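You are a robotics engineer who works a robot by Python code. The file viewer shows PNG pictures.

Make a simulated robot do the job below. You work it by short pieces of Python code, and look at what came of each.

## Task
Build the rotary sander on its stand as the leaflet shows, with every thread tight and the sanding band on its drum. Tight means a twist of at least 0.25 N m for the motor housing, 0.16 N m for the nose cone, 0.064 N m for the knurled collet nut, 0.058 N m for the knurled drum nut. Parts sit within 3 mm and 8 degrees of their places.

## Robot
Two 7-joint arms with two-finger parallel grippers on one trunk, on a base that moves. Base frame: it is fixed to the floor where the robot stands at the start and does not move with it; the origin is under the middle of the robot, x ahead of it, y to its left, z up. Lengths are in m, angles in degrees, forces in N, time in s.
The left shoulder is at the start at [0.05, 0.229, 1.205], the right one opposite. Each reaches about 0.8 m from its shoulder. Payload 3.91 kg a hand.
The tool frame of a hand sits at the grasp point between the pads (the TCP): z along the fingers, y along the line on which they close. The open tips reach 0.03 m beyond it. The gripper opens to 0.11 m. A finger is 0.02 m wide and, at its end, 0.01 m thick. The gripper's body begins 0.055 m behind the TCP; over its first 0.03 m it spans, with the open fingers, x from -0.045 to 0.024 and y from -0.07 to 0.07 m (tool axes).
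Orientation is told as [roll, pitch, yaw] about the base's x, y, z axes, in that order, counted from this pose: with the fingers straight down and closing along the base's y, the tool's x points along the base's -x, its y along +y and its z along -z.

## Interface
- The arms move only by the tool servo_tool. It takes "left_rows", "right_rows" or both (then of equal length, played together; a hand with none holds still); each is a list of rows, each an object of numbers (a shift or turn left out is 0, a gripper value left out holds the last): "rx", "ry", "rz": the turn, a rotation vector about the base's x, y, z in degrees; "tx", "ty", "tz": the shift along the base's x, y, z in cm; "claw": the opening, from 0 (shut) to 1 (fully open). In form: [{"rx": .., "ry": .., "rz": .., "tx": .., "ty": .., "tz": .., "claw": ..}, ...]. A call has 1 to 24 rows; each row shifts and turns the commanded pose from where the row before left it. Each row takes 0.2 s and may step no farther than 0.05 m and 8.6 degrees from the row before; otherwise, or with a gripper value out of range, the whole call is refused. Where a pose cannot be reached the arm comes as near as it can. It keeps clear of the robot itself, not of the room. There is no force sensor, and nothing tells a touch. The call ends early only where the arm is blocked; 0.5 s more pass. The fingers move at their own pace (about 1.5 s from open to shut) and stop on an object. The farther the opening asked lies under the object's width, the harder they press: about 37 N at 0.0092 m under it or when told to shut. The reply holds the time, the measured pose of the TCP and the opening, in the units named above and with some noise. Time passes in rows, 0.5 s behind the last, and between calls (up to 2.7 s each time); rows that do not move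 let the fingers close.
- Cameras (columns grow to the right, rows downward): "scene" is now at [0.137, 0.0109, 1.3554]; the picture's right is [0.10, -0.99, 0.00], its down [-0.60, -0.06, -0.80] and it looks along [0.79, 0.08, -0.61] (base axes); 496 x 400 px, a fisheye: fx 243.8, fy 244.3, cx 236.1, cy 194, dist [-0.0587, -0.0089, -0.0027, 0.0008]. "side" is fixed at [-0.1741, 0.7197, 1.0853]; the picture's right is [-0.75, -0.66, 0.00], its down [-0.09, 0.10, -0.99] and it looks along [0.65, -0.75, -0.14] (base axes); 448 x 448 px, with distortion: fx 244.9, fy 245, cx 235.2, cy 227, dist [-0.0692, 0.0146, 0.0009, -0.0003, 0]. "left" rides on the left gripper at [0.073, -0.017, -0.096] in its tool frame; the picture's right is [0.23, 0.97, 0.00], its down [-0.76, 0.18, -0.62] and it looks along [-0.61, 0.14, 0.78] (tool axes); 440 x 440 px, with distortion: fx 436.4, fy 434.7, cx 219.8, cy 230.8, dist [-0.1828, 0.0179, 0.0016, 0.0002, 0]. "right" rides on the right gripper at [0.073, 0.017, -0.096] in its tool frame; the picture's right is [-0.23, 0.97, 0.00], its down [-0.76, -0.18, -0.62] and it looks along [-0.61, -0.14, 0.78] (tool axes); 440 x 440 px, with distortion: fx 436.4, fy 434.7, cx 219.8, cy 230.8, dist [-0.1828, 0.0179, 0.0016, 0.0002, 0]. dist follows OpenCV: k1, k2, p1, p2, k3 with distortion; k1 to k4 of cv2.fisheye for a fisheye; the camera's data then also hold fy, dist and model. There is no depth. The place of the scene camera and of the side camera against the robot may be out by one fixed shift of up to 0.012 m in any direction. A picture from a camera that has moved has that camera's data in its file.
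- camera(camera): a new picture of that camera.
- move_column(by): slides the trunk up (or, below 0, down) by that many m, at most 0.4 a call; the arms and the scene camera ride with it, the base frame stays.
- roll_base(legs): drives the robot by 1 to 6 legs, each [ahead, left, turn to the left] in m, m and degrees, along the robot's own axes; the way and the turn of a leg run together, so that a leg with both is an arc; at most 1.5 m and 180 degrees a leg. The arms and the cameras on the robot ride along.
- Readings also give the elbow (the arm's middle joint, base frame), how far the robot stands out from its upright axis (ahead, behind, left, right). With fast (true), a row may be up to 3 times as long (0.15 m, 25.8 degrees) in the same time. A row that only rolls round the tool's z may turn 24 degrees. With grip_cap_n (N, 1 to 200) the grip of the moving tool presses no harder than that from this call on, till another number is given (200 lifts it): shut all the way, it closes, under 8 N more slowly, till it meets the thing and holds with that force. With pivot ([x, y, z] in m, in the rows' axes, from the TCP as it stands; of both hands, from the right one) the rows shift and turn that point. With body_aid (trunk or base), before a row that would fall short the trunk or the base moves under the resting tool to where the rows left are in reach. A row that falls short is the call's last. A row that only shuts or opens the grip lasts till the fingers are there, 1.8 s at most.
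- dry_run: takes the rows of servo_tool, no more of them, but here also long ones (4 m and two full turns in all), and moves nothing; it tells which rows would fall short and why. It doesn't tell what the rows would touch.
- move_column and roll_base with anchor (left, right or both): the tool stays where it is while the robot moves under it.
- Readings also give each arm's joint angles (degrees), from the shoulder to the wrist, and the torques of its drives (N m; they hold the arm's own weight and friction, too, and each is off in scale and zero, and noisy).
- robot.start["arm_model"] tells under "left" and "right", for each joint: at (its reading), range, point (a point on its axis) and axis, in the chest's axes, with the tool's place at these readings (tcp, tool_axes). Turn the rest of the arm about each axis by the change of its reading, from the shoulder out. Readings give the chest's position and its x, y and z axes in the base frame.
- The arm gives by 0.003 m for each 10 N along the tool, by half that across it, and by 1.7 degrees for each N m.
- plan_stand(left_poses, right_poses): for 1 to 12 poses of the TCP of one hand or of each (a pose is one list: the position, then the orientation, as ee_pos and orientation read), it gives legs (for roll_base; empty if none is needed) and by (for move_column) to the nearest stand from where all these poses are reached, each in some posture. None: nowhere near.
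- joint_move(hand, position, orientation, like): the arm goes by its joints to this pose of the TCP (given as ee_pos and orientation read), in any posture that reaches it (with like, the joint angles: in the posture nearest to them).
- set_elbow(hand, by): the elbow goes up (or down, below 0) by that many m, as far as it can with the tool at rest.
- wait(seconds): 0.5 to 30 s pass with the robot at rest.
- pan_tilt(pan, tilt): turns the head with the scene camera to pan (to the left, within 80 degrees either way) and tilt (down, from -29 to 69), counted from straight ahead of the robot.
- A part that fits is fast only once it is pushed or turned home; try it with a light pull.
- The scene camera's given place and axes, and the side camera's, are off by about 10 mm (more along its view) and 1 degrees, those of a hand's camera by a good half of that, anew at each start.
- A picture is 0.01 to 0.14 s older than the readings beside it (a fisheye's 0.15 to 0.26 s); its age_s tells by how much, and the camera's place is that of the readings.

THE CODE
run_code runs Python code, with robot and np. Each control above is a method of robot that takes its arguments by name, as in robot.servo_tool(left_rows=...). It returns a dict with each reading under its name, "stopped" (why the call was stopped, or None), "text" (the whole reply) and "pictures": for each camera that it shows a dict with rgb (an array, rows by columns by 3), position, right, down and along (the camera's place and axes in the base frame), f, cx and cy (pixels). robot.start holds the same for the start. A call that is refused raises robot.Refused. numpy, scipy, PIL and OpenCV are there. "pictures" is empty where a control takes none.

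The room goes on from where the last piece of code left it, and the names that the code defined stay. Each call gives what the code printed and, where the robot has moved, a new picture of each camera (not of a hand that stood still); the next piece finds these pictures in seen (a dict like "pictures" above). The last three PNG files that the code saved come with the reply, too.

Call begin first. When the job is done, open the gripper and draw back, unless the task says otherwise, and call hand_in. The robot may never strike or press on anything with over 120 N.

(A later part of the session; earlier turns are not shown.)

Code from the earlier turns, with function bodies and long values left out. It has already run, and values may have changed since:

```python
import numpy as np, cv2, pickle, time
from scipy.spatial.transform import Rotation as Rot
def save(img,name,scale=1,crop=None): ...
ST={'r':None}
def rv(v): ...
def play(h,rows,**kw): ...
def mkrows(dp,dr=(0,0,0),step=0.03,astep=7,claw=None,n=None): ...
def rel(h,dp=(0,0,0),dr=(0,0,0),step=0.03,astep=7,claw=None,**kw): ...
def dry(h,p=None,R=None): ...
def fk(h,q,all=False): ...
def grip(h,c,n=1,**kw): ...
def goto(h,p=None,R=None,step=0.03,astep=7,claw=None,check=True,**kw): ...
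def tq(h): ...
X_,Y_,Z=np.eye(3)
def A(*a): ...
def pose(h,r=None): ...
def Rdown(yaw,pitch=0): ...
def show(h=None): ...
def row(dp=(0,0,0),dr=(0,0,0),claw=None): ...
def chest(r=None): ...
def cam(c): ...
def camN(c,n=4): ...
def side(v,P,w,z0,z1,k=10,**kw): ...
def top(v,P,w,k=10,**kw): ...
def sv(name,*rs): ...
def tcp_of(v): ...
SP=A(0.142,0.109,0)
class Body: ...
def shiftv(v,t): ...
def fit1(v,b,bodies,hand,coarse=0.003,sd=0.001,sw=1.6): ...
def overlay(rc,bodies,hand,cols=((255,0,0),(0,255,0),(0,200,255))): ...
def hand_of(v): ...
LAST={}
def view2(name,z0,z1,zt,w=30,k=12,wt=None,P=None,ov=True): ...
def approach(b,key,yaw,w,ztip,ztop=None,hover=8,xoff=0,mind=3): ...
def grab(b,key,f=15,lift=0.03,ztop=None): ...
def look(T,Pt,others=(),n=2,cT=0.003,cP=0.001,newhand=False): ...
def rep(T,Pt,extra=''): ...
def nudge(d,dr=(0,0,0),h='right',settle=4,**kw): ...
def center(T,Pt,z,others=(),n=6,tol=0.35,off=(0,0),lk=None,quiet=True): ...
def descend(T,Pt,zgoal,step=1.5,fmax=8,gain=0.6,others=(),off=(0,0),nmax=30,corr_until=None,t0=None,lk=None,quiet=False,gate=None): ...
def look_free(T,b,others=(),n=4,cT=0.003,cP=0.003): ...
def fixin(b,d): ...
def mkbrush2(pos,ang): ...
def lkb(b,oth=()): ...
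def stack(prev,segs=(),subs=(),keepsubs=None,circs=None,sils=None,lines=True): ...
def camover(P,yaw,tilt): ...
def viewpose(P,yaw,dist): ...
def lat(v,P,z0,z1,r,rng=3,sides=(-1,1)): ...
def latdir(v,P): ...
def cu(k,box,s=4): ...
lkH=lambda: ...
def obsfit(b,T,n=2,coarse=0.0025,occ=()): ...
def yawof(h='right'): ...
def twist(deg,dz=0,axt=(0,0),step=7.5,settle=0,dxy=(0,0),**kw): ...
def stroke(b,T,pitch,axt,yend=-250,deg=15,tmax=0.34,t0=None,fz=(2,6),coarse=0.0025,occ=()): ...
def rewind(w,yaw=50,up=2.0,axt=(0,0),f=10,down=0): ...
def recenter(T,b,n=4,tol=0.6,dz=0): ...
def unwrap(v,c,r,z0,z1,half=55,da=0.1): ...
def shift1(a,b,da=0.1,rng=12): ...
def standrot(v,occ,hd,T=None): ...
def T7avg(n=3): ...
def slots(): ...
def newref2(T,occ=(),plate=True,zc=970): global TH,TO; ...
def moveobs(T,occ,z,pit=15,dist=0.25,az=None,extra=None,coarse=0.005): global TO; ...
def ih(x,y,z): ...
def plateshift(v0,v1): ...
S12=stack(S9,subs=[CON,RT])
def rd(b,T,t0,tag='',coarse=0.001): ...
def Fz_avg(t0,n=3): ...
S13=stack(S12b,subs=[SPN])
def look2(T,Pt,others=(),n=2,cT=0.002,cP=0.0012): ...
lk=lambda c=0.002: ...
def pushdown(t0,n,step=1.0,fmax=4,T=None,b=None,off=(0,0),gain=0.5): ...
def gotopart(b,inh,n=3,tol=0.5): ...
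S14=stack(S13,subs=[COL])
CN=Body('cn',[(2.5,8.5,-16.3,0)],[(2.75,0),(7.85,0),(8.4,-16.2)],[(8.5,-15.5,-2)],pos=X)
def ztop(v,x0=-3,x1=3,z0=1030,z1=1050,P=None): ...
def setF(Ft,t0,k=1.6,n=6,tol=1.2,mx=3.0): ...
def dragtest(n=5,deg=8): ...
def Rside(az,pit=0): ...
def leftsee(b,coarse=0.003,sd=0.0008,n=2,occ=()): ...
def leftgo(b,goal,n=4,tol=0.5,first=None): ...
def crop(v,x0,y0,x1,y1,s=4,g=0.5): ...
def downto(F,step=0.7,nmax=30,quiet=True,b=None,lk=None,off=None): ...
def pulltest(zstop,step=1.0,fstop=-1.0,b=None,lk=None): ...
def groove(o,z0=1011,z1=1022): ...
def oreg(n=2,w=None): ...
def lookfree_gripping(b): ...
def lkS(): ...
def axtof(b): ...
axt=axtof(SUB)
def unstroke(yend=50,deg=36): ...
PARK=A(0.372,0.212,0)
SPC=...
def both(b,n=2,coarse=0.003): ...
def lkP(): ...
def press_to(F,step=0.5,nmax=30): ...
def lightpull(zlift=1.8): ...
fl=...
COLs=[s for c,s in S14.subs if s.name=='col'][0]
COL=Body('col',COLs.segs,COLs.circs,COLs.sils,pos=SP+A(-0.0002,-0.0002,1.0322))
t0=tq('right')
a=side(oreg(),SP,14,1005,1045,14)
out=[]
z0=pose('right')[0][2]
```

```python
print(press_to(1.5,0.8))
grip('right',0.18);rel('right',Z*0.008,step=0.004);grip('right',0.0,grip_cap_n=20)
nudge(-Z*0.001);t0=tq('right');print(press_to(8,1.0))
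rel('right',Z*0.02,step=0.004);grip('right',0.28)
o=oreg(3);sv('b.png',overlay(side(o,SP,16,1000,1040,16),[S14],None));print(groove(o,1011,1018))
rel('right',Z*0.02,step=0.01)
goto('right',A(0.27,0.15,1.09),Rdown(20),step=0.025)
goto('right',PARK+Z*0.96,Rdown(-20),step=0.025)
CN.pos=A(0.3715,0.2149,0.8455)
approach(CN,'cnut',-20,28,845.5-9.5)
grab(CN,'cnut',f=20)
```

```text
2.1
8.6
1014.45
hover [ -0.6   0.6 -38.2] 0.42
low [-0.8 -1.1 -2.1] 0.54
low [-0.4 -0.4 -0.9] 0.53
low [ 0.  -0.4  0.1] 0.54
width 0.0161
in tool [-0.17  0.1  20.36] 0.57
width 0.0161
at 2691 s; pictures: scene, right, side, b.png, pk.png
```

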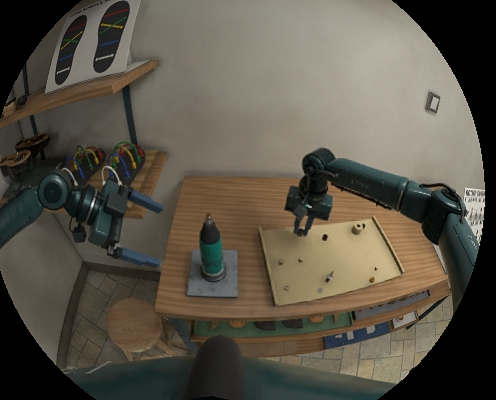

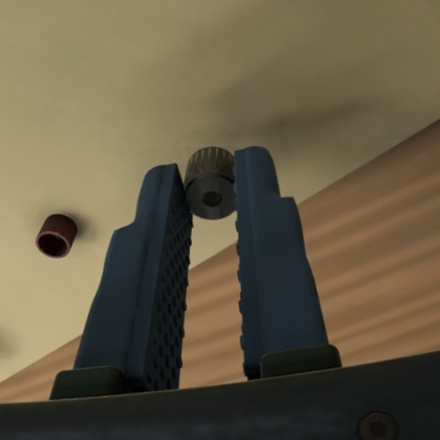

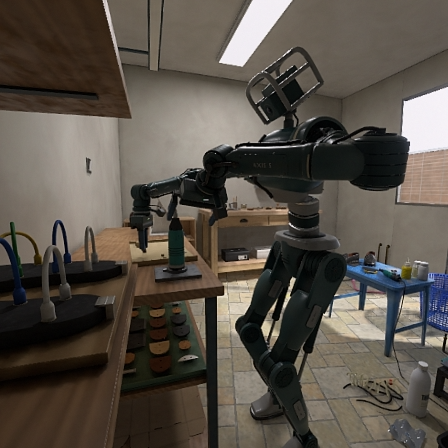

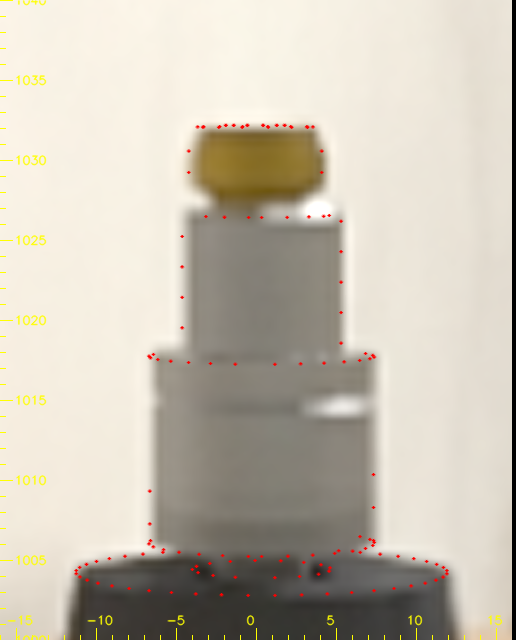

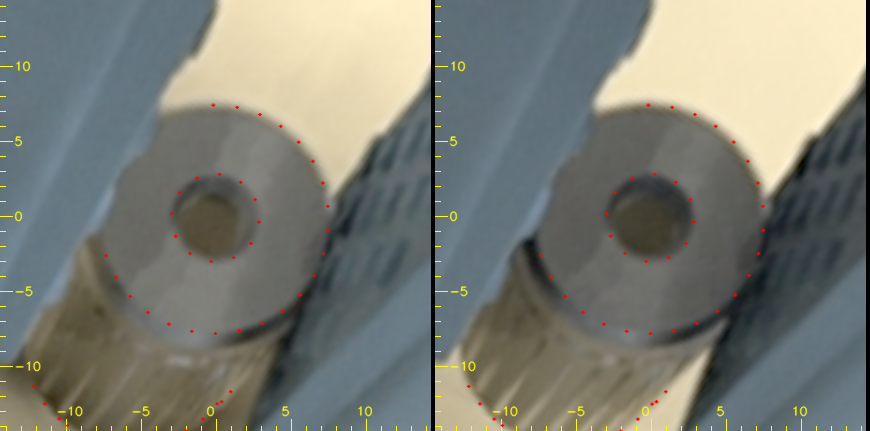

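```python
rel('right',Z*0.08,step=0.025)
goto('right',A(0.27,0.14,1.11),Rdown(20),step=0.025)
goto('right',A(0.1405,0.111,1.095),Rdown(50),step=0.02)
goto('right',A(0.1405,0.111,1.078),Rdown(50),step=0.008)
look(S14,CN,n=3,cT=0.004,cP=0.002,newhand=True);rep(S14,CN)
center(S14,CN,1052,off=(0.0,-0.35),tol=0.45)
why=descend(S14,CN,1036,step=1.3,fmax=2.5,off=(0.0,-0.35),gain=0.35,quiet=False);t0=LAST['t0']
view2('a.png',1000,1050,CN.pos[2]*1000,w=20,k=12)
```

```text
d=(+0.60,+1.93) z=1058.04 res=0.0 q=[0.55, 0.76] reg=0.78,0.94 sl=(-0.3,0.4,-0.7) 
d=(+0.51,+0.19) z=1051.44 res=0.08 q=[0.49, 0.84] reg=0.87,0.94 sl=(0.2,-0.3,0.7) centred in 5
d=(+0.43,-0.77) z=1050.41 res=0.06 q=[0.53, 0.82] reg=0.89,0.94 sl=(0.0,-0.1,0.1) F=[-0. -0. -0.] lag=0.3
d=(+0.80,-0.72) z=1049.21 res=0.03 q=[0.51, 0.72] reg=0.89,0.94 sl=(0.1,-0.1,0.3) F=[-0.1  0.3  0.1] lag=0.3
d=(-0.40,-0.68) z=1047.04 res=0.05 q=[0.51, 0.71] reg=0.89,0.94 sl=(-0.0,-0.0,-0.0) F=[-0.5  0.4 -0. ] lag=0.0
d=(-0.34,-0.62) z=1045.98 res=0.08 q=[0.52, 0.66] reg=0.89,0.94 sl=(0.0,-0.1,-0.0) F=[-0.   0.5 -0.1] lag=0.2
d=(+0.59,-0.75) z=1044.93 res=0.02 q=[0.53, 0.66] reg=0.84,0.95 sl=(-0.1,0.1,-0.1) F=[ 1.2 -0.2  0. ] lag=0.5
d=(+0.87,-0.73) z=1043.77 res=0.03 q=[0.54, 0.67] reg=0.83,0.95 sl=(-0.1,0.2,-0.3) F=[-0.1  0.1 -0.2] lag=0.6
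d=(-0.44,-0.62) z=1042.80 res=0.12 q=[0.53, 0.69] reg=0.86,0.95 sl=(-0.0,-0.0,-0.2) F=[0.1 0.1 0.2] lag=0.8
d=(+0.61,+0.26) z=1041.64 res=0.04 q=[0.51, 0.73] reg=0.84,0.94 sl=(0.1,-0.1,0.3) F=[0.8 0.2 0.1] lag=0.9
d=(-0.38,-0.64) z=1040.56 res=0.01 q=[0.53, 0.67] reg=0.84,0.95 sl=(0.0,-0.0,0.2) F=[ 0.6 -0.2  0.1] lag=1.0
d=(-0.40,+0.33) z=1038.32 res=0.06 q=[0.57, 0.73] reg=0.83,0.93 sl=(-0.0,0.0,-0.1) F=[-0.2  0.3 -0.5] lag=0.0
d=(-0.01,+0.38) z=1038.26 res=0.03 q=[0.56, 0.75] reg=0.83,0.93 sl=(-0.0,0.1,-0.1) F=[ 1.3 -0.3  2.3] lag=1.2
d=(-0.16,+0.30) z=1038.24 res=0.0 q=[0.59, 0.75] reg=0.82,0.94 sl=(-0.0,0.1,-0.1) F=[0.7 0.  3.8] lag=2.4
contact
at 2718 s; pictures: scene, right, side, a.png
```

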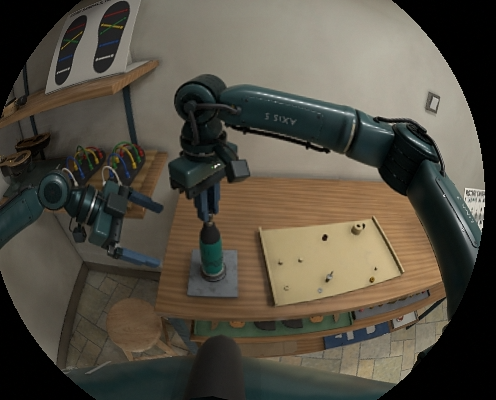

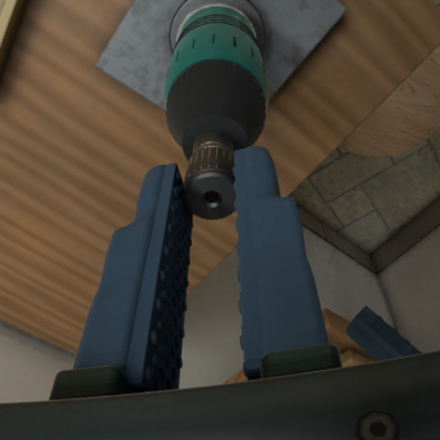

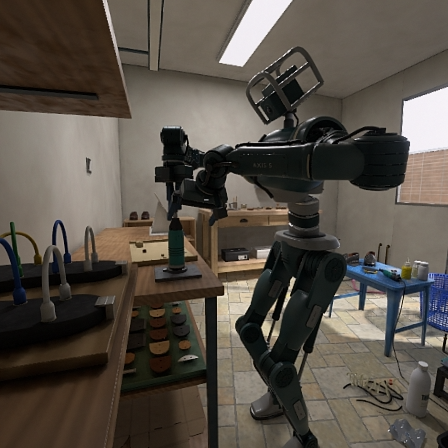

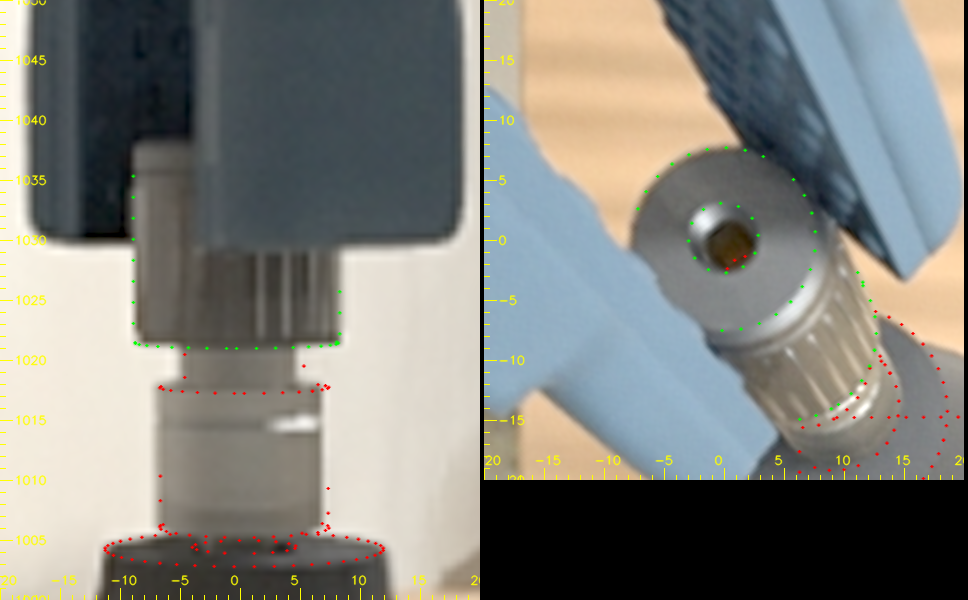

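```python
def cwstroke(b,T,axt,yend=-245,deg=37,Ft=2.5,pitch=1.0,tmax=0.30):
    out=[];n=0
    while yawof()>yend+3:
        d=min(deg,yawof()-yend);f=Fz_avg(t0,1)
        r=twist(d,dz=pitch*d/360+np.clip(Ft-f[2],-3,3)*0.2,axt=axt,step=9);n+=d;T7=r['right_joint torques'][6]
        z=obsfit(b,T,n=1,coarse=0.0015)
        out.append((int(yawof()),T7,round(float(f[2]),1),round(float(z[0]),2)))
        if T7>tmax: break
    print(out);return n
def regrip(b,T,w=0.25,f=20,inh=None):
    global t0,axt
    setF(0,t0);grip('right',w);twist(-(50-yawof()),axt=axt,step=20)
    b.pos[:2]=SP[:2]+b.ax[:2];gotopart(b,b.inhand if inh is None else inh)
    t0=tq('right');grip('right',0.0,grip_cap_n=f)
    look(T,b,n=2,cT=0.002,cP=0.002,newhand=True);rep(T,b,f'w={ST["r"]["right_gripper_width"]} F={np.round(Fz_avg(t0,1),1)}');axt=axtof(b)
axt=axtof(CN);print(axt);tot=0
tot+=cwstroke(CN,S14,axt);regrip(CN,S14,inh=ih(0,0,20.5))
tot+=cwstroke(CN,S14,axt);regrip(CN,S14,inh=ih(0,0,20.5));print(tot)
```

```text
[-0.7081  0.0089]
[(12, 0.21, 4.0, 1038.16), (-24, 0.24, 4.2, 1038.0), (-61, 0.2, 2.5, 1037.82), (-98, 0.17, 2.8, 1037.74), (-135, 0.21, 4.4, 1037.71), (-172, 0.12, 2.6, 1037.66), (-209, 0.15, 2.8, 1037.64), (-244, 0.08, 2.6, 1037.57)]
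e [-0.33 -0.04 -0.04]
e [ 0.06 -0.27  0.19]
d=(-0.01,-0.18) z=1037.54 res=0.0 q=[0.51, 0.67] reg=0.84,0.95 sl=(0.7,-0.6,0.5) w=0.016 F=[-0.1  0.3  0.3]
[(12, 0.19, 0.0, 1037.52), (-24, 0.18, -0.0, 1037.39), (-61, 0.19, -0.2, 1037.28), (-98, 0.19, 2.4, 1037.14), (-135, 0.2, 4.2, 1037.09), (-171, 0.22, 2.7, 1037.08), (-209, 0.19, 2.5, 1037.08), (-244, 0.12, 0.0, 1036.95)]
e [-0.5  -0.26  0.44]
e [0.36 0.09 0.34]
d=(-0.46,-0.42) z=1036.93 res=0.03 q=[0.54, 0.72] reg=0.84,0.95 sl=(-0.1,0.2,0.1) w=0.0168 F=[-0.6  0.   0.3]
589.4
at 2760 s; pictures: scene, side
```

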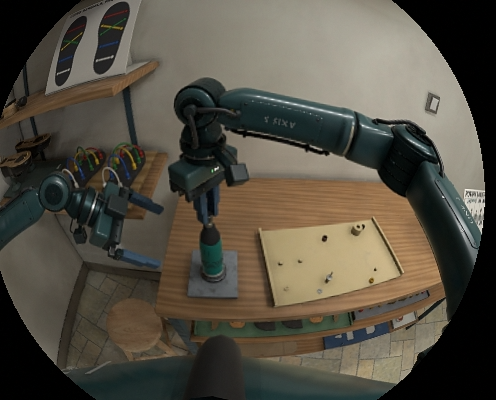

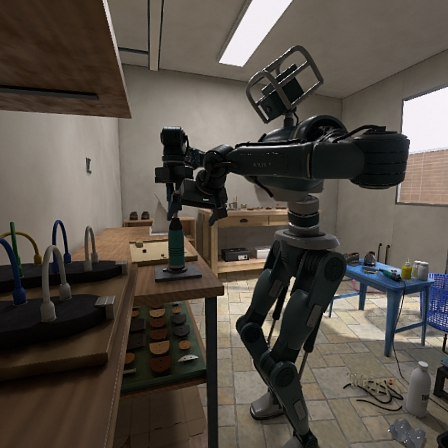

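```python
for k in range(3):
    tot+=cwstroke(CN,S14,axt,Ft=4);regrip(CN,S14,inh=ih(0,0,20.5));print(tot)
view2('a.png',1000,1050,CN.pos[2]*1000,w=20,k=12)
```

```text
[(12, 0.17, 0.1, 1036.87), (-24, 0.18, 0.5, 1036.85), (-61, 0.22, -0.0, 1036.82), (-98, 0.2, 0.5, 1036.7), (-135, 0.19, 2.5, 1036.64), (-172, 0.19, 2.5, 1036.53), (-209, 0.2, 4.4, 1036.56), (-245, 0.19, 2.8, 1036.53)]
e [-0.12  0.99 -0.27]
e [ 0.14 -0.18  0.26]
d=(+0.41,-0.64) z=1036.41 res=0.03 q=[0.56, 0.67] reg=0.83,0.95 sl=(0.6,-0.6,-0.1) w=0.0162 F=[ 0.8 -0.5 -0. ]
884.3
[(12, 0.18, -0.3, 1036.28), (-24, 0.2, 1.9, 1036.2), (-61, 0.11, 0.3, 1036.03), (-98, 0.18, 2.2, 1036.05), (-135, 0.17, 5.0, 1035.99), (-172, 0.2, 3.6, 1035.85), (-209, 0.18, 2.3, 1035.75), (-244, 0.2, 4.0, 1035.27)]
e [ 0.39  0.26 -1.23]
e [-0.55 -0.78  0.05]
e [ 0.41  0.35 -0.41]
d=(-0.22,-0.78) z=1035.29 res=0.12 q=[0.51, 0.5] reg=0.83,0.95 sl=(-0.3,0.4,-0.5) w=0.0163 F=[ 0.2 -0.5 -0.2]
1179.1
[(12, 0.2, 0.0, 1035.27), (-23, 0.19, 2.1, 1035.05), (-61, 0.2, 2.4, 1035.16), (-98, 0.19, 2.4, 1035.1), (-135, 0.19, 3.0, 1035.07), (-172, 0.19, 4.8, 1035.13), (-209, 0.18, 4.3, 1035.26), (-245, 0.2, 4.1, 1035.24)]
e [ 0.2  -1.14 -0.53]
e [ 0.29 -0.37 -0.3 ]
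d=(-0.35,+0.07) z=1035.20 res=0.14 q=[0.56, 0.59] reg=0.85,0.95 sl=(-0.3,0.1,0.0) w=0.0156 F=[ 0.5  0.3 -0.1]
1474.0
at 2822 s; pictures: scene, side, a.png
```

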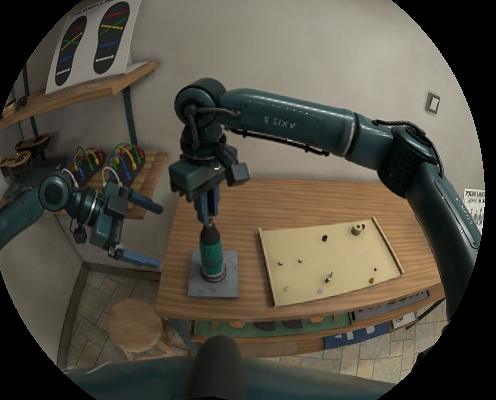

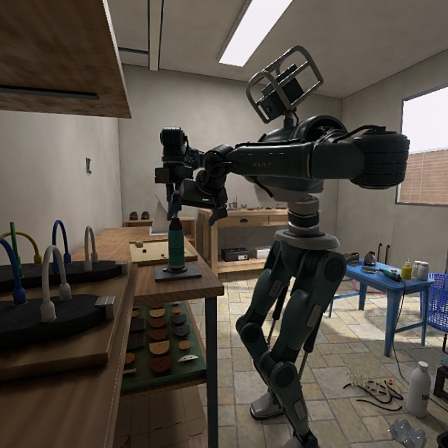

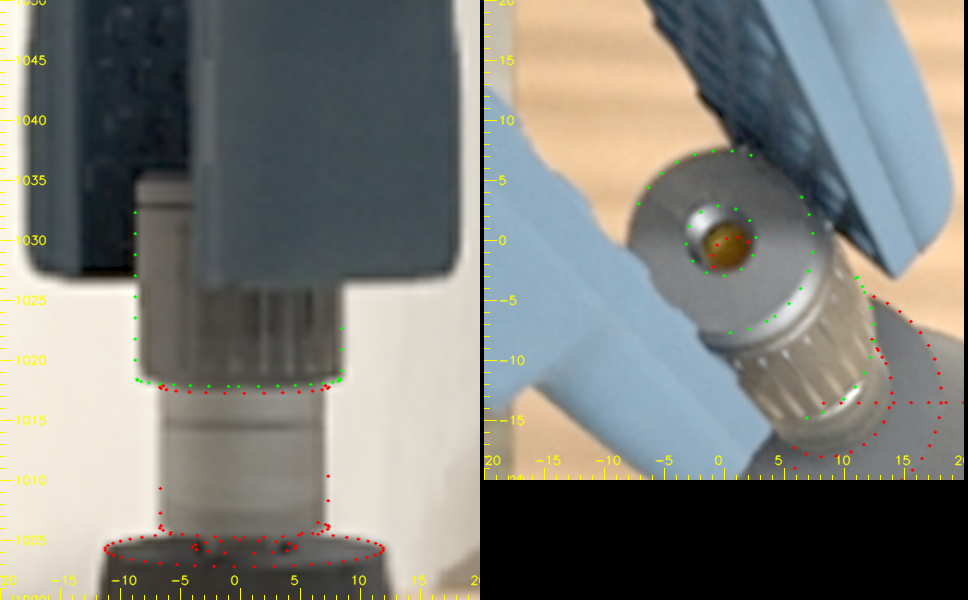

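```python
def Rup(az,be):
    z=A(np.cos(np.radians(az))*np.cos(np.radians(be)),np.sin(np.radians(az))*np.cos(np.radians(be)),np.sin(np.radians(be)))
    x=Z-z*z[2];x/=np.linalg.norm(x);return np.c_[x,np.cross(z,x),z]
print([ (j['range']) for j in robot.start['arm_model']['left']['joints']] if 'joints' in robot.start['arm_model']['left'] else robot.start['arm_model']['left'].keys())
def pathrows(h,way):
    p,R=pose(h);rows=[]
    for (p2,R2,n) in way:
        dr=np.degrees(Rot.from_matrix(R2@R.T).as_rotvec());rows+=mkrows(p2-p,dr,n=n);p,R=p2,R2
    return rows
for az in (15,25,35):
  for sg in (1,-1):
    R0_=Rside(az,0);P0=SP+Z*1.04-R0_[:,2]*0.12;R1=rv(R0_[:,2]*90*sg)@R0_;R2=Rup(az,0);R3=Rup(az,30)
    Cn=SP+Z*1.012;P3=Cn-R3@A(-0.01,0,0.03)
    way=[(P0,R0_,3),(P0,R1,4),(P0,R2,4),(P3-R0_[:,2]*0.07,R3,5),(P3,R3,4)]
    print(az,sg,robot.dry_run(left_rows=pathrows('left',way))['text'][:420].replace('\n',' | '))
```

```text
dict_keys(['at', 'range', 'point', 'axis', 'slides', 'tcp', 'tool_axes'])
15 1 left hand would fall short: row 9, 10, 11, 12, 13, 14, 15, 16, 17, 18, 19, 20 (row 9: joint 7 at its end (1 is at the shoulder); short by 0.0 m and 23.0 degrees; another posture of the arm reaches the last pose; with body_aid the robot looks for a place from which the rows are in reach)
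15 -1 every row is in reach
25 1 left hand would fall short: row 9, 10, 11, 12, 13, 14, 15, 16, 17, 18, 19, 20 (row 9: joint 7 at its end (1 is at the shoulder); short by 0.001 m and 21.0 degrees; another posture of the arm reaches the last pose; with body_aid the robot looks for a place from which the rows are in reach)
25 -1 every row is in reach
35 1 left hand would fall short: row 9, 10, 11, 12, 13, 14, 15, 16, 17, 18, 19, 20 (row 9: joint 7 at its end (1 is at the shoulder); short by 0.0 m and 18.0 degrees; another posture of the arm reaches the last pose; with body_aid the robot looks for a place from which the rows are in reach)
35 -1 every row is in reach
at 2822 s; pictures: scene, side
```

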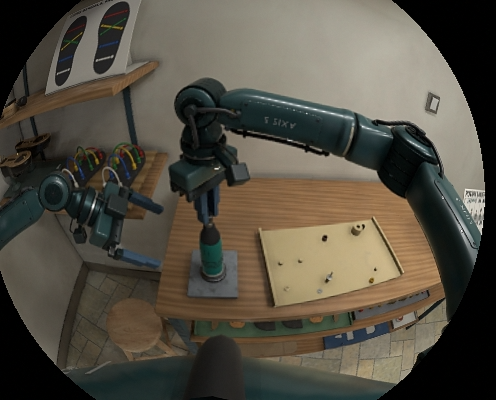

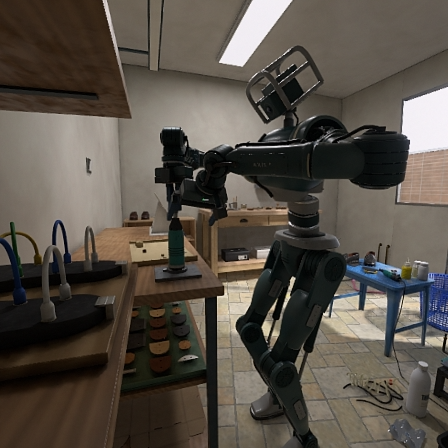

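```python
regrip(CN,S14,f=200,inh=ih(0,0,23.3))
twist(100,axt=axt,step=10);setF(1.0,t0)
az=15;R0_=Rside(az,0);P0=SP+Z*1.04-R0_[:,2]*0.135;R1=rv(-R0_[:,2]*90)@R0_;R2=Rup(az,0);RU=Rup(az,30);DA=R0_[:,2].copy()
goto('left',P0,R0_,step=0.015,astep=6,claw=0.3)
goto('left',P0,R1,astep=7);goto('left',P0,R2,astep=7)
show('left')
Cn=SP+Z*1.012;P3=Cn-RU@A(-0.01,0,0.03)
print(dry('left',P3-DA*0.07,RU))
```

```text
e [ 0.72 -0.19  2.61]
e [-0.35  0.49 -0.19]
e [-0.47  0.41 -0.01]
d=(-0.25,-0.27) z=1035.21 res=0.18 q=[0.55, 0.62] reg=0.84,0.93 sl=(-0.6,0.5,-2.5) w=0.0153 F=[-0.2  0.2  0.3]
left [  12.6   72.6 1040.3] [ 144.8   89.7 -110.2] w 0.0328 q [  7  58 -21 112 144 -45  92] el [-0.3  -0.25  1.04]
every row is in reach
at 2837 s; pictures: scene, right, left, side
```

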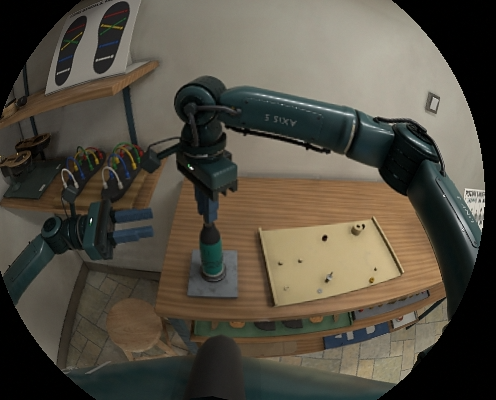

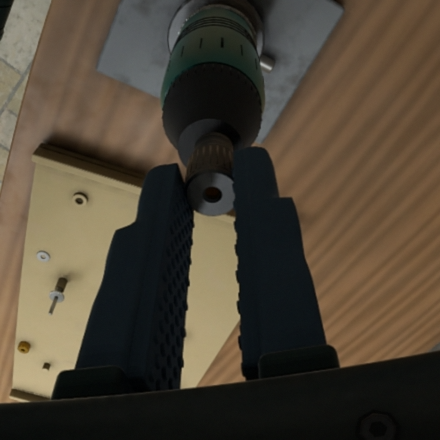

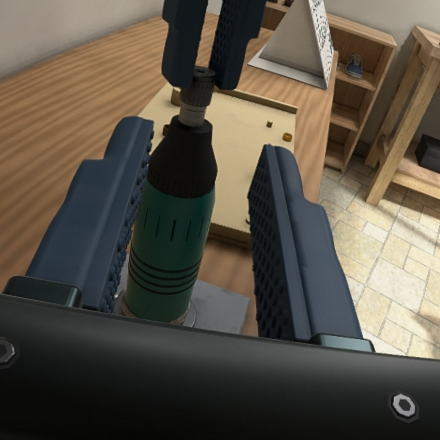

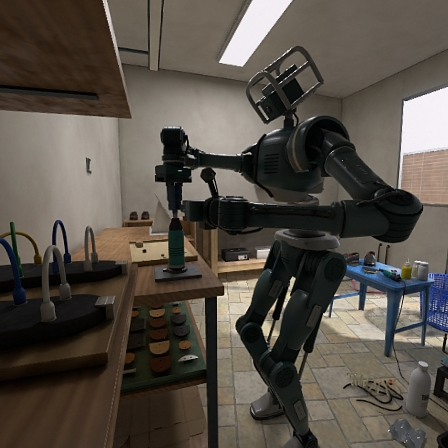

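```python
goto('left',P3-DA*0.07,RU,step=0.01,astep=4);goto('left',P3-DA*0.07,RU)
show()
s=cam('side');sc=cam('scene')
save(np.hstack([crop(s,120,150,320,320,4,0.6),crop(sc,0,150,260,320,4,0.6)]),'a.png')
```

```text
left [  44.5   83.9 1006.9] [180.   60.3 -74.8] w 0.0328 q [  2  23 -11  94 145 -67  77] el [-0.17 -0.26  0.93]
right [ 139.6  111.5 1058.2] [ -0.1   0.4 -50.1] w 0.0153 q [ 92   7 -86  83 -88  94 -53] el [0.43 0.03 1.23]
at 2839 s; pictures: scene, left, side, a.png
```

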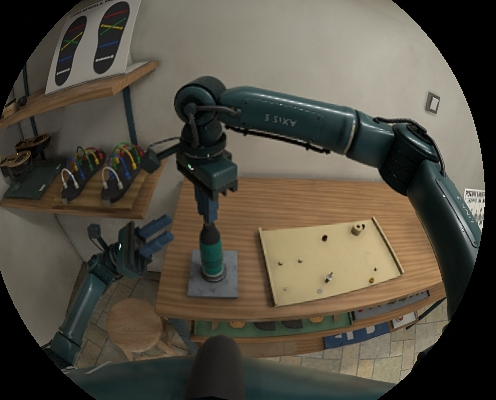

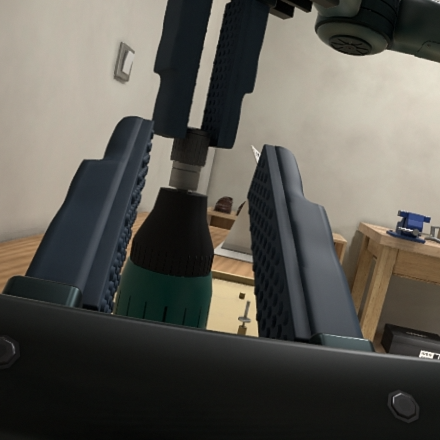

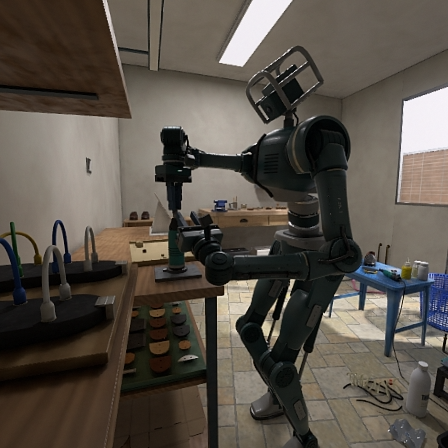

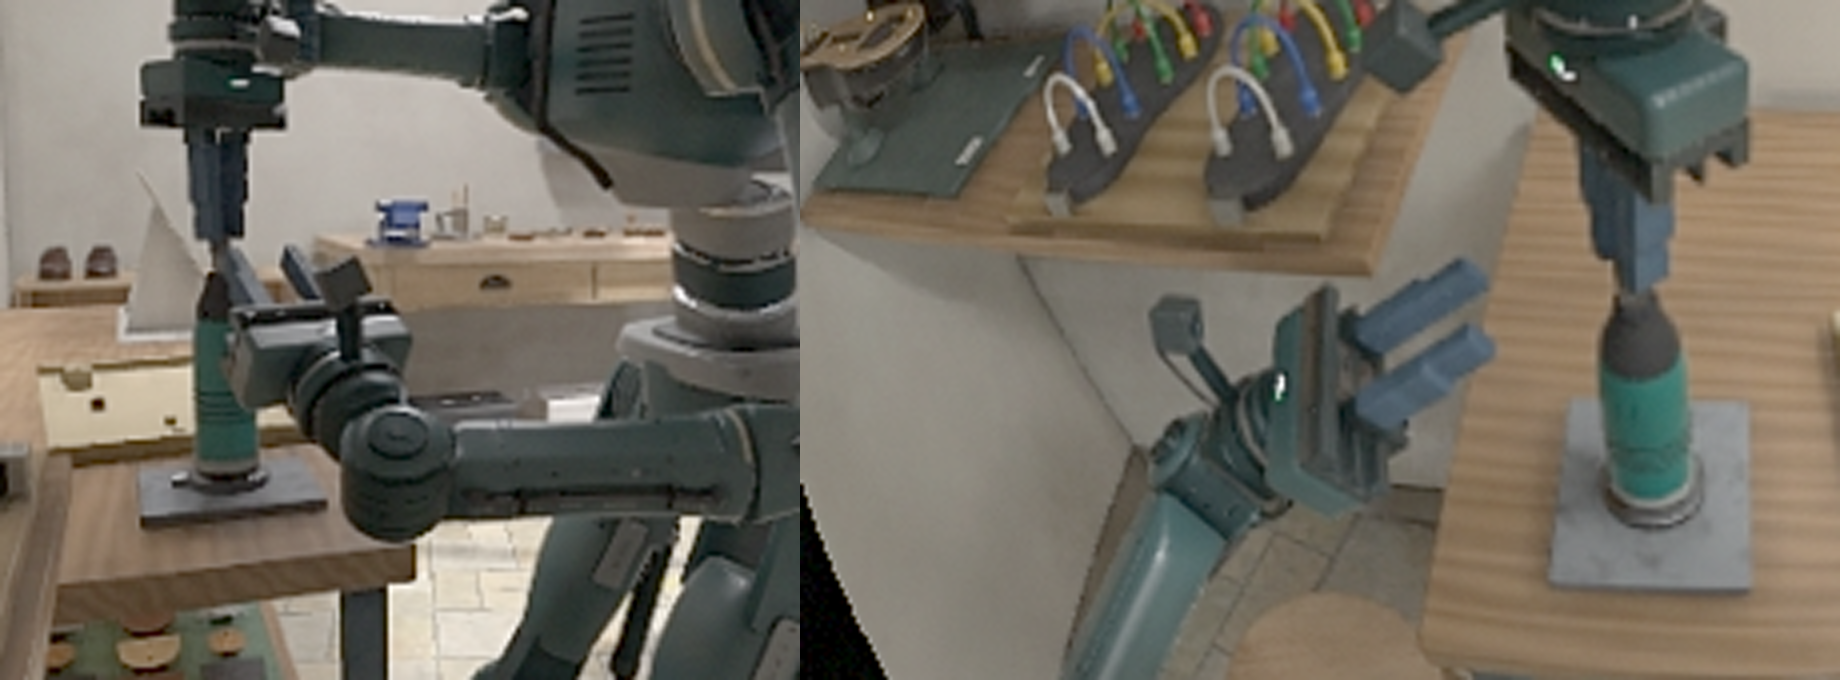

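```python
x=fk('left',ST['r']['left_joint angles'],all=True)
try:
    c,Rc=chest();print([np.round(c+Rc@np.asarray(p),3) for p in x[2]])
except Exception as e: print(type(x),len(x),e)
rel('left',DA*0.045,step=0.008);play('left',[row()]*2)
CONE=Body('cn',[(4.2,13.3,992.2,1004.2,11.4),(4.2,20.4,977.2,992.2,13.3),(16,20.5,968,977.2),(0,24.5,858,942),(5.5,23.5,942,967,21)],[(11.59,1004.35),(20.35,967.9),(21.15,967.1)],[(20.45,968.7,976.2),(24.45,915,928)],pos=SP+A(0.0001,-0.0003,0))
def lreg(n=2,coarse=0.003,occ=()):
    o=camN('left',n);o=shiftv(o,(o['tcp'][0]-tcp_of(o)[0])/2)
    t,rms,q,H=fit1(o,CONE,[CONE]+list(occ),hand_of(o),coarse=coarse,sd=0.0008);o=shiftv(o,-t);p,R=tcp_of(o)
    C=(p+R@A(-0.01,0,0.03)-CONE.pos)*1000;LAST['lo']=o
    print('corner s=%.1f lat=%.1f z=%.1f'%(C@DA,C@np.cross(Z,DA),C[2]),np.round(t*1000,1),round(q,2),round(rms,2));return A(C@DA,C@np.cross(Z,DA),C[2])
lreg()
def fingerpts(v,w=None):
    p,R=tcp_of(v);w=v['w'] if w is None else w;P=[]
    for sg in(-1,1):
        for t in np.linspace(-0.01,0.01,11): P.append(p+R@A(t,sg*w/2,0.03))
        for t in np.linspace(0.0,0.03,16):
            P.append(p+R@A(-0.01,sg*w/2,t));P.append(p+R@A(0.01,sg*w/2,t))
    return np.array(P)
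o=LAST['lo'];h=camN('right',2)
sv('a.png',overlay(side(o,SP,30,960,1045,9),[CONE],hand_of(o)).dots(fingerpts(o),(0,255,0)),top(h,SP+Z*1.012,42,9).dots(fingerpts(o),(0,255,0)))
```

```text
[array([ 0.015, -0.284,  1.213]), array([-0.05 , -0.284,  1.213]), array([-0.086, -0.281,  1.128]), array([-0.167, -0.255,  0.927]), array([-0.156, -0.159,  0.91 ]), array([-0.115,  0.041,  0.913]), array([-0.069,  0.054,  0.94 ])]
corner s=-24.8 lat=-1.3 z=1013.7 [-1.3  1.4 -0.5] 0.5 0.21
at 2842 s; pictures: scene, left, side, a.png
```

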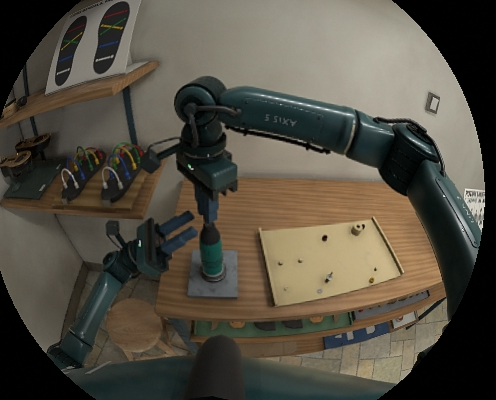

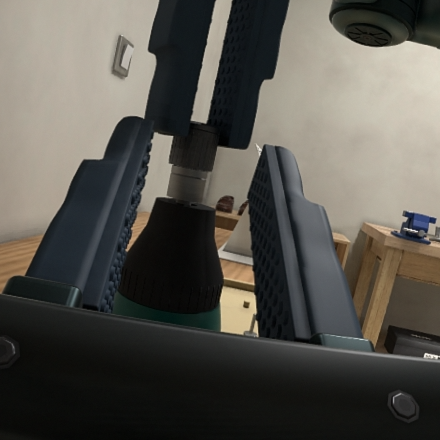

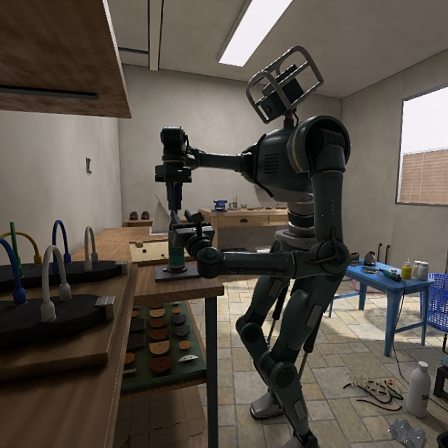

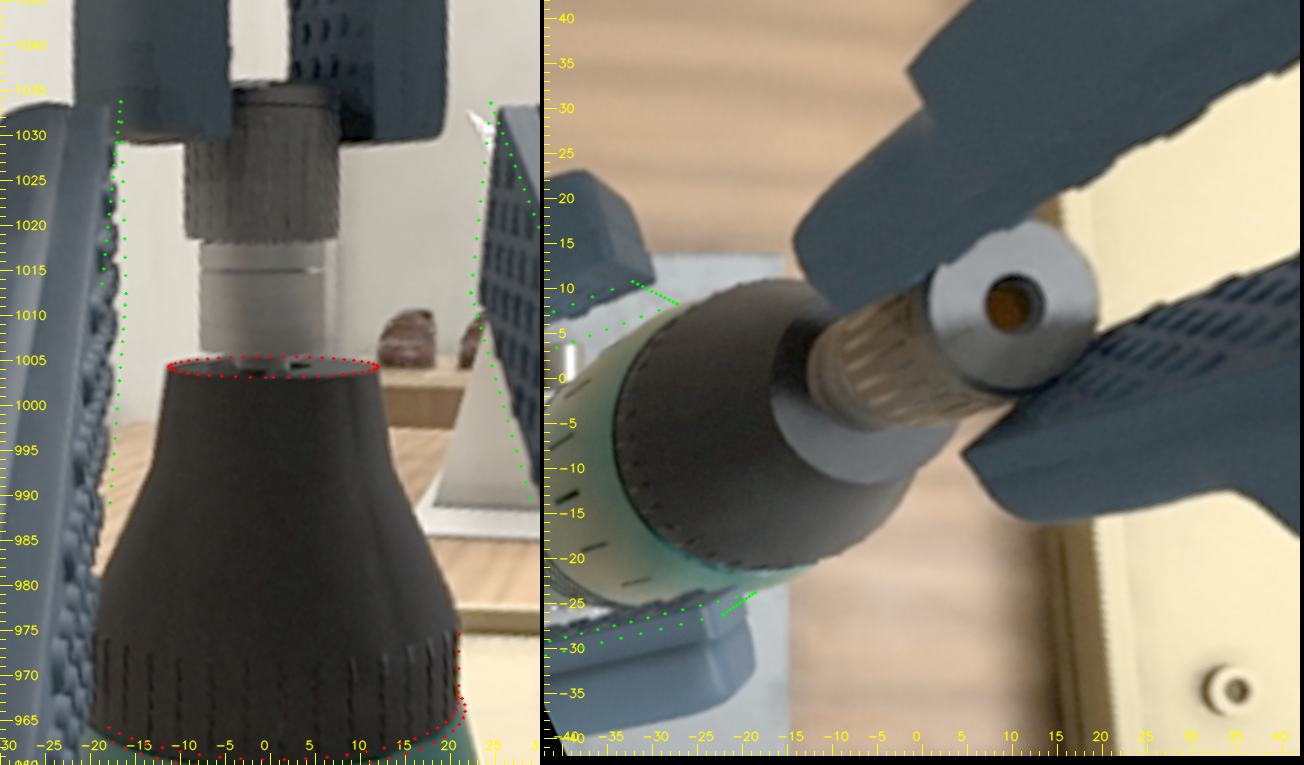

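```python
def rreg(n=2,occ=()):
    h=camN('right',n);h=shiftv(h,(h['tcp'][0]-tcp_of(h)[0])/2)
    t,rms,q,H=fit1(h,CONE,[CONE]+list(occ),hand_of(h),coarse=0.003,sd=0.0005);print('rreg',np.round(t*1000,1),round(q,2));return shiftv(h,-t)
def lgroove(): return groove(LAST['lo'],1011.5,1022.3)
for i in range(12):
    nudge(Z*0.0008);f=Fz_avg(t0,1);lreg(1,0.002);g=lgroove();print(np.round(f,1),g)
    if g>1018.3 or f[2]<-3: break
c=lreg(1,0.002)
def lmove(goal,c,g=1.0):
    e=(A(*goal)-c)*g;rel('left',(e[0]*DA+e[1]*np.cross(Z,DA)+e[2]*Z)/1000,step=0.004);play('left',[row()]*2);return lreg(2,0.002)
c=lmove((-8,0,1011.5),c)
CN.pos=SP+A(0,0,1.0395)
o=LAST['lo'];h=rreg(occ=[CN])
sv('a.png',overlay(side(o,SP,25,990,1045,14),[CONE],hand_of(o)).dots(fingerpts(o),(0,255,0)),overlay(top(h,SP+Z*1.025,28,14),[CONE],hand_of(h)).dots(fingerpts(o),(0,255,0)))
```

```text
corner s=-25.0 lat=-1.1 z=1013.6 [-1.3  1.4 -0.5] 0.48 0.22
[ 0.8 -0.4 -1.9] 1015.2
corner s=-24.9 lat=-1.2 z=1013.6 [-1.3  1.4 -0.5] 0.48 0.23
[ 0.7 -0.4 -1.7] 1015.2
corner s=-25.0 lat=-1.2 z=1013.6 [-1.3  1.5 -0.4] 0.5 0.2
[-0.2  0.3 -1.5] 1016.55
corner s=-24.8 lat=-1.2 z=1013.6 [-1.4  1.4 -0.5] 0.5 0.21
[ 1.8 -0.5 -1.8] 1016.75
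corner s=-24.8 lat=-1.3 z=1013.6 [-1.3  1.5 -0.5] 0.5 0.21
[ 2.8 -1.7 -2.2] 1017.75
corner s=-24.8 lat=-1.3 z=1013.6 [-1.3  1.5 -0.5] 0.5 0.2
[ 2.8 -1.3 -2.2] 1018.75
corner s=-24.8 lat=-1.3 z=1013.6 [-1.3  1.5 -0.5] 0.51 0.2
corner s=-7.8 lat=-1.3 z=1010.5 [-0.7  1.7 -0.2] 0.52 0.2
rreg [-0.6  1.6 -0.7] 0.43
at 2852 s; pictures: scene, right, left, side, a.png
```

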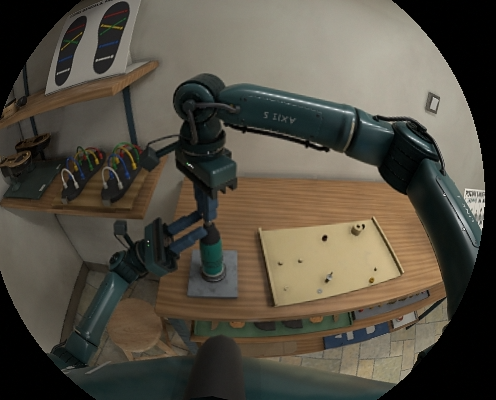

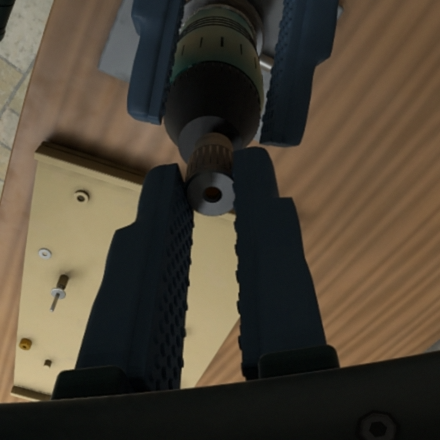

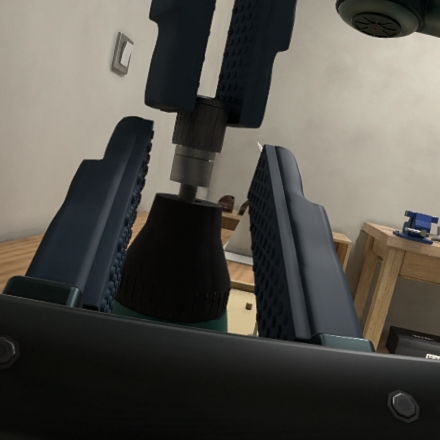

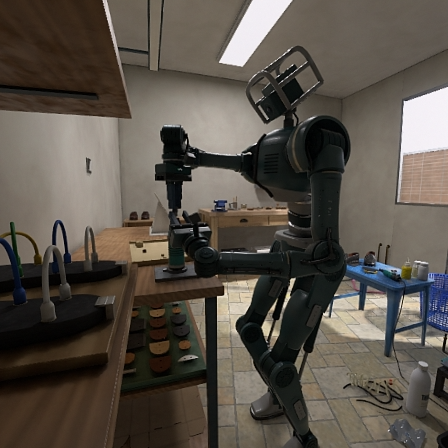

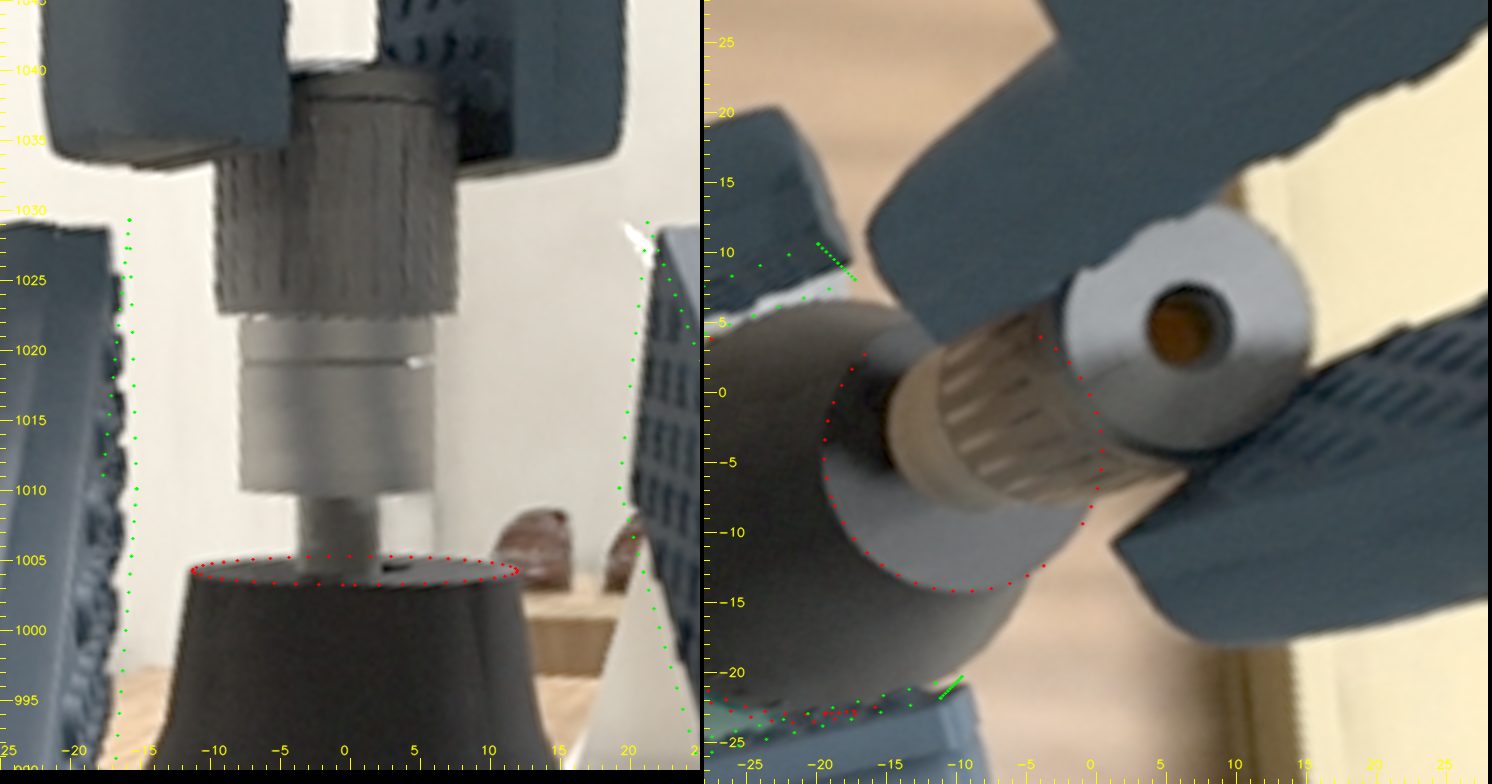

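```python
SPB=Body('spb',[(2.5,8.5,-16.8,0),(2.9,6.95,-29.2,-16.8)],[(8.47,-16.76),(7.0,-29.1)],[(8.55,-16,-8),(6.95,-28.6,-21.5)],pos=SP+A(0,0,1.0394))
def spsee():
    o=LAST['lo'];SPB.pos[:2]=CONE.pos[:2];t,rms,q,H=fit1(o,SPB,[SPB,CONE],hand_of(o),coarse=0.0015,sd=0.0002);SPB.pos=SPB.pos+t
    d=(SPB.pos-CONE.pos)*1000;print('spindle lat=%.2f nut bottom=%.2f'%(d@np.cross(Z,DA),d[2]-16.76),round(q,2));return d@np.cross(Z,DA)
l=spsee()
nudge(-np.cross(Z,DA)*l/1000*0.8);c=lreg(2,0.002);l=spsee();print(Fz_avg(t0,2))
c=lmove((0.4,l,1011.9),c)
for i in range(3):
    if abs(c[0]-0.4)<0.6 and abs(c[1]-l)<0.6 and abs(c[2]-1011.8)<0.5: break
    c=lmove((0.4,l,1011.8),c,0.7)
l=spsee()
o=LAST['lo'];h=rreg(occ=[CN])
sv('a.png',overlay(side(o,SP,25,990,1045,14),[CONE,SPB],hand_of(o)).dots(fingerpts(o),(0,255,255)),overlay(top(h,SP+Z*1.025,28,14),[CONE],hand_of(h)).dots(fingerpts(o),(0,255,0)))
```

```text
spindle lat=1.29 nut bottom=1022.39 0.58
corner s=-8.2 lat=-1.2 z=1010.3 [-0.6  1.8 -0.2] 0.53 0.18
spindle lat=0.48 nut bottom=1022.72 0.57
[ 0.1398  0.0479 -1.3928]
corner s=1.1 lat=0.9 z=1011.5 [-1.3  2.3  0.2] 0.63 0.21
corner s=1.0 lat=0.9 z=1011.4 [-1.3  2.3  0.2] 0.62 0.2
corner s=1.0 lat=0.1 z=1012.3 [-0.9  1.5 -0.2] 0.7 0.17
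corner s=-0.1 lat=-0.7 z=1012.2 [-0.7  2.3  0.3] 0.63 0.21
spindle lat=0.22 nut bottom=1022.68 0.61
rreg [-0.8  2.5 -0.1] 0.41
at 2858 s; pictures: scene, left, side, a.png
```

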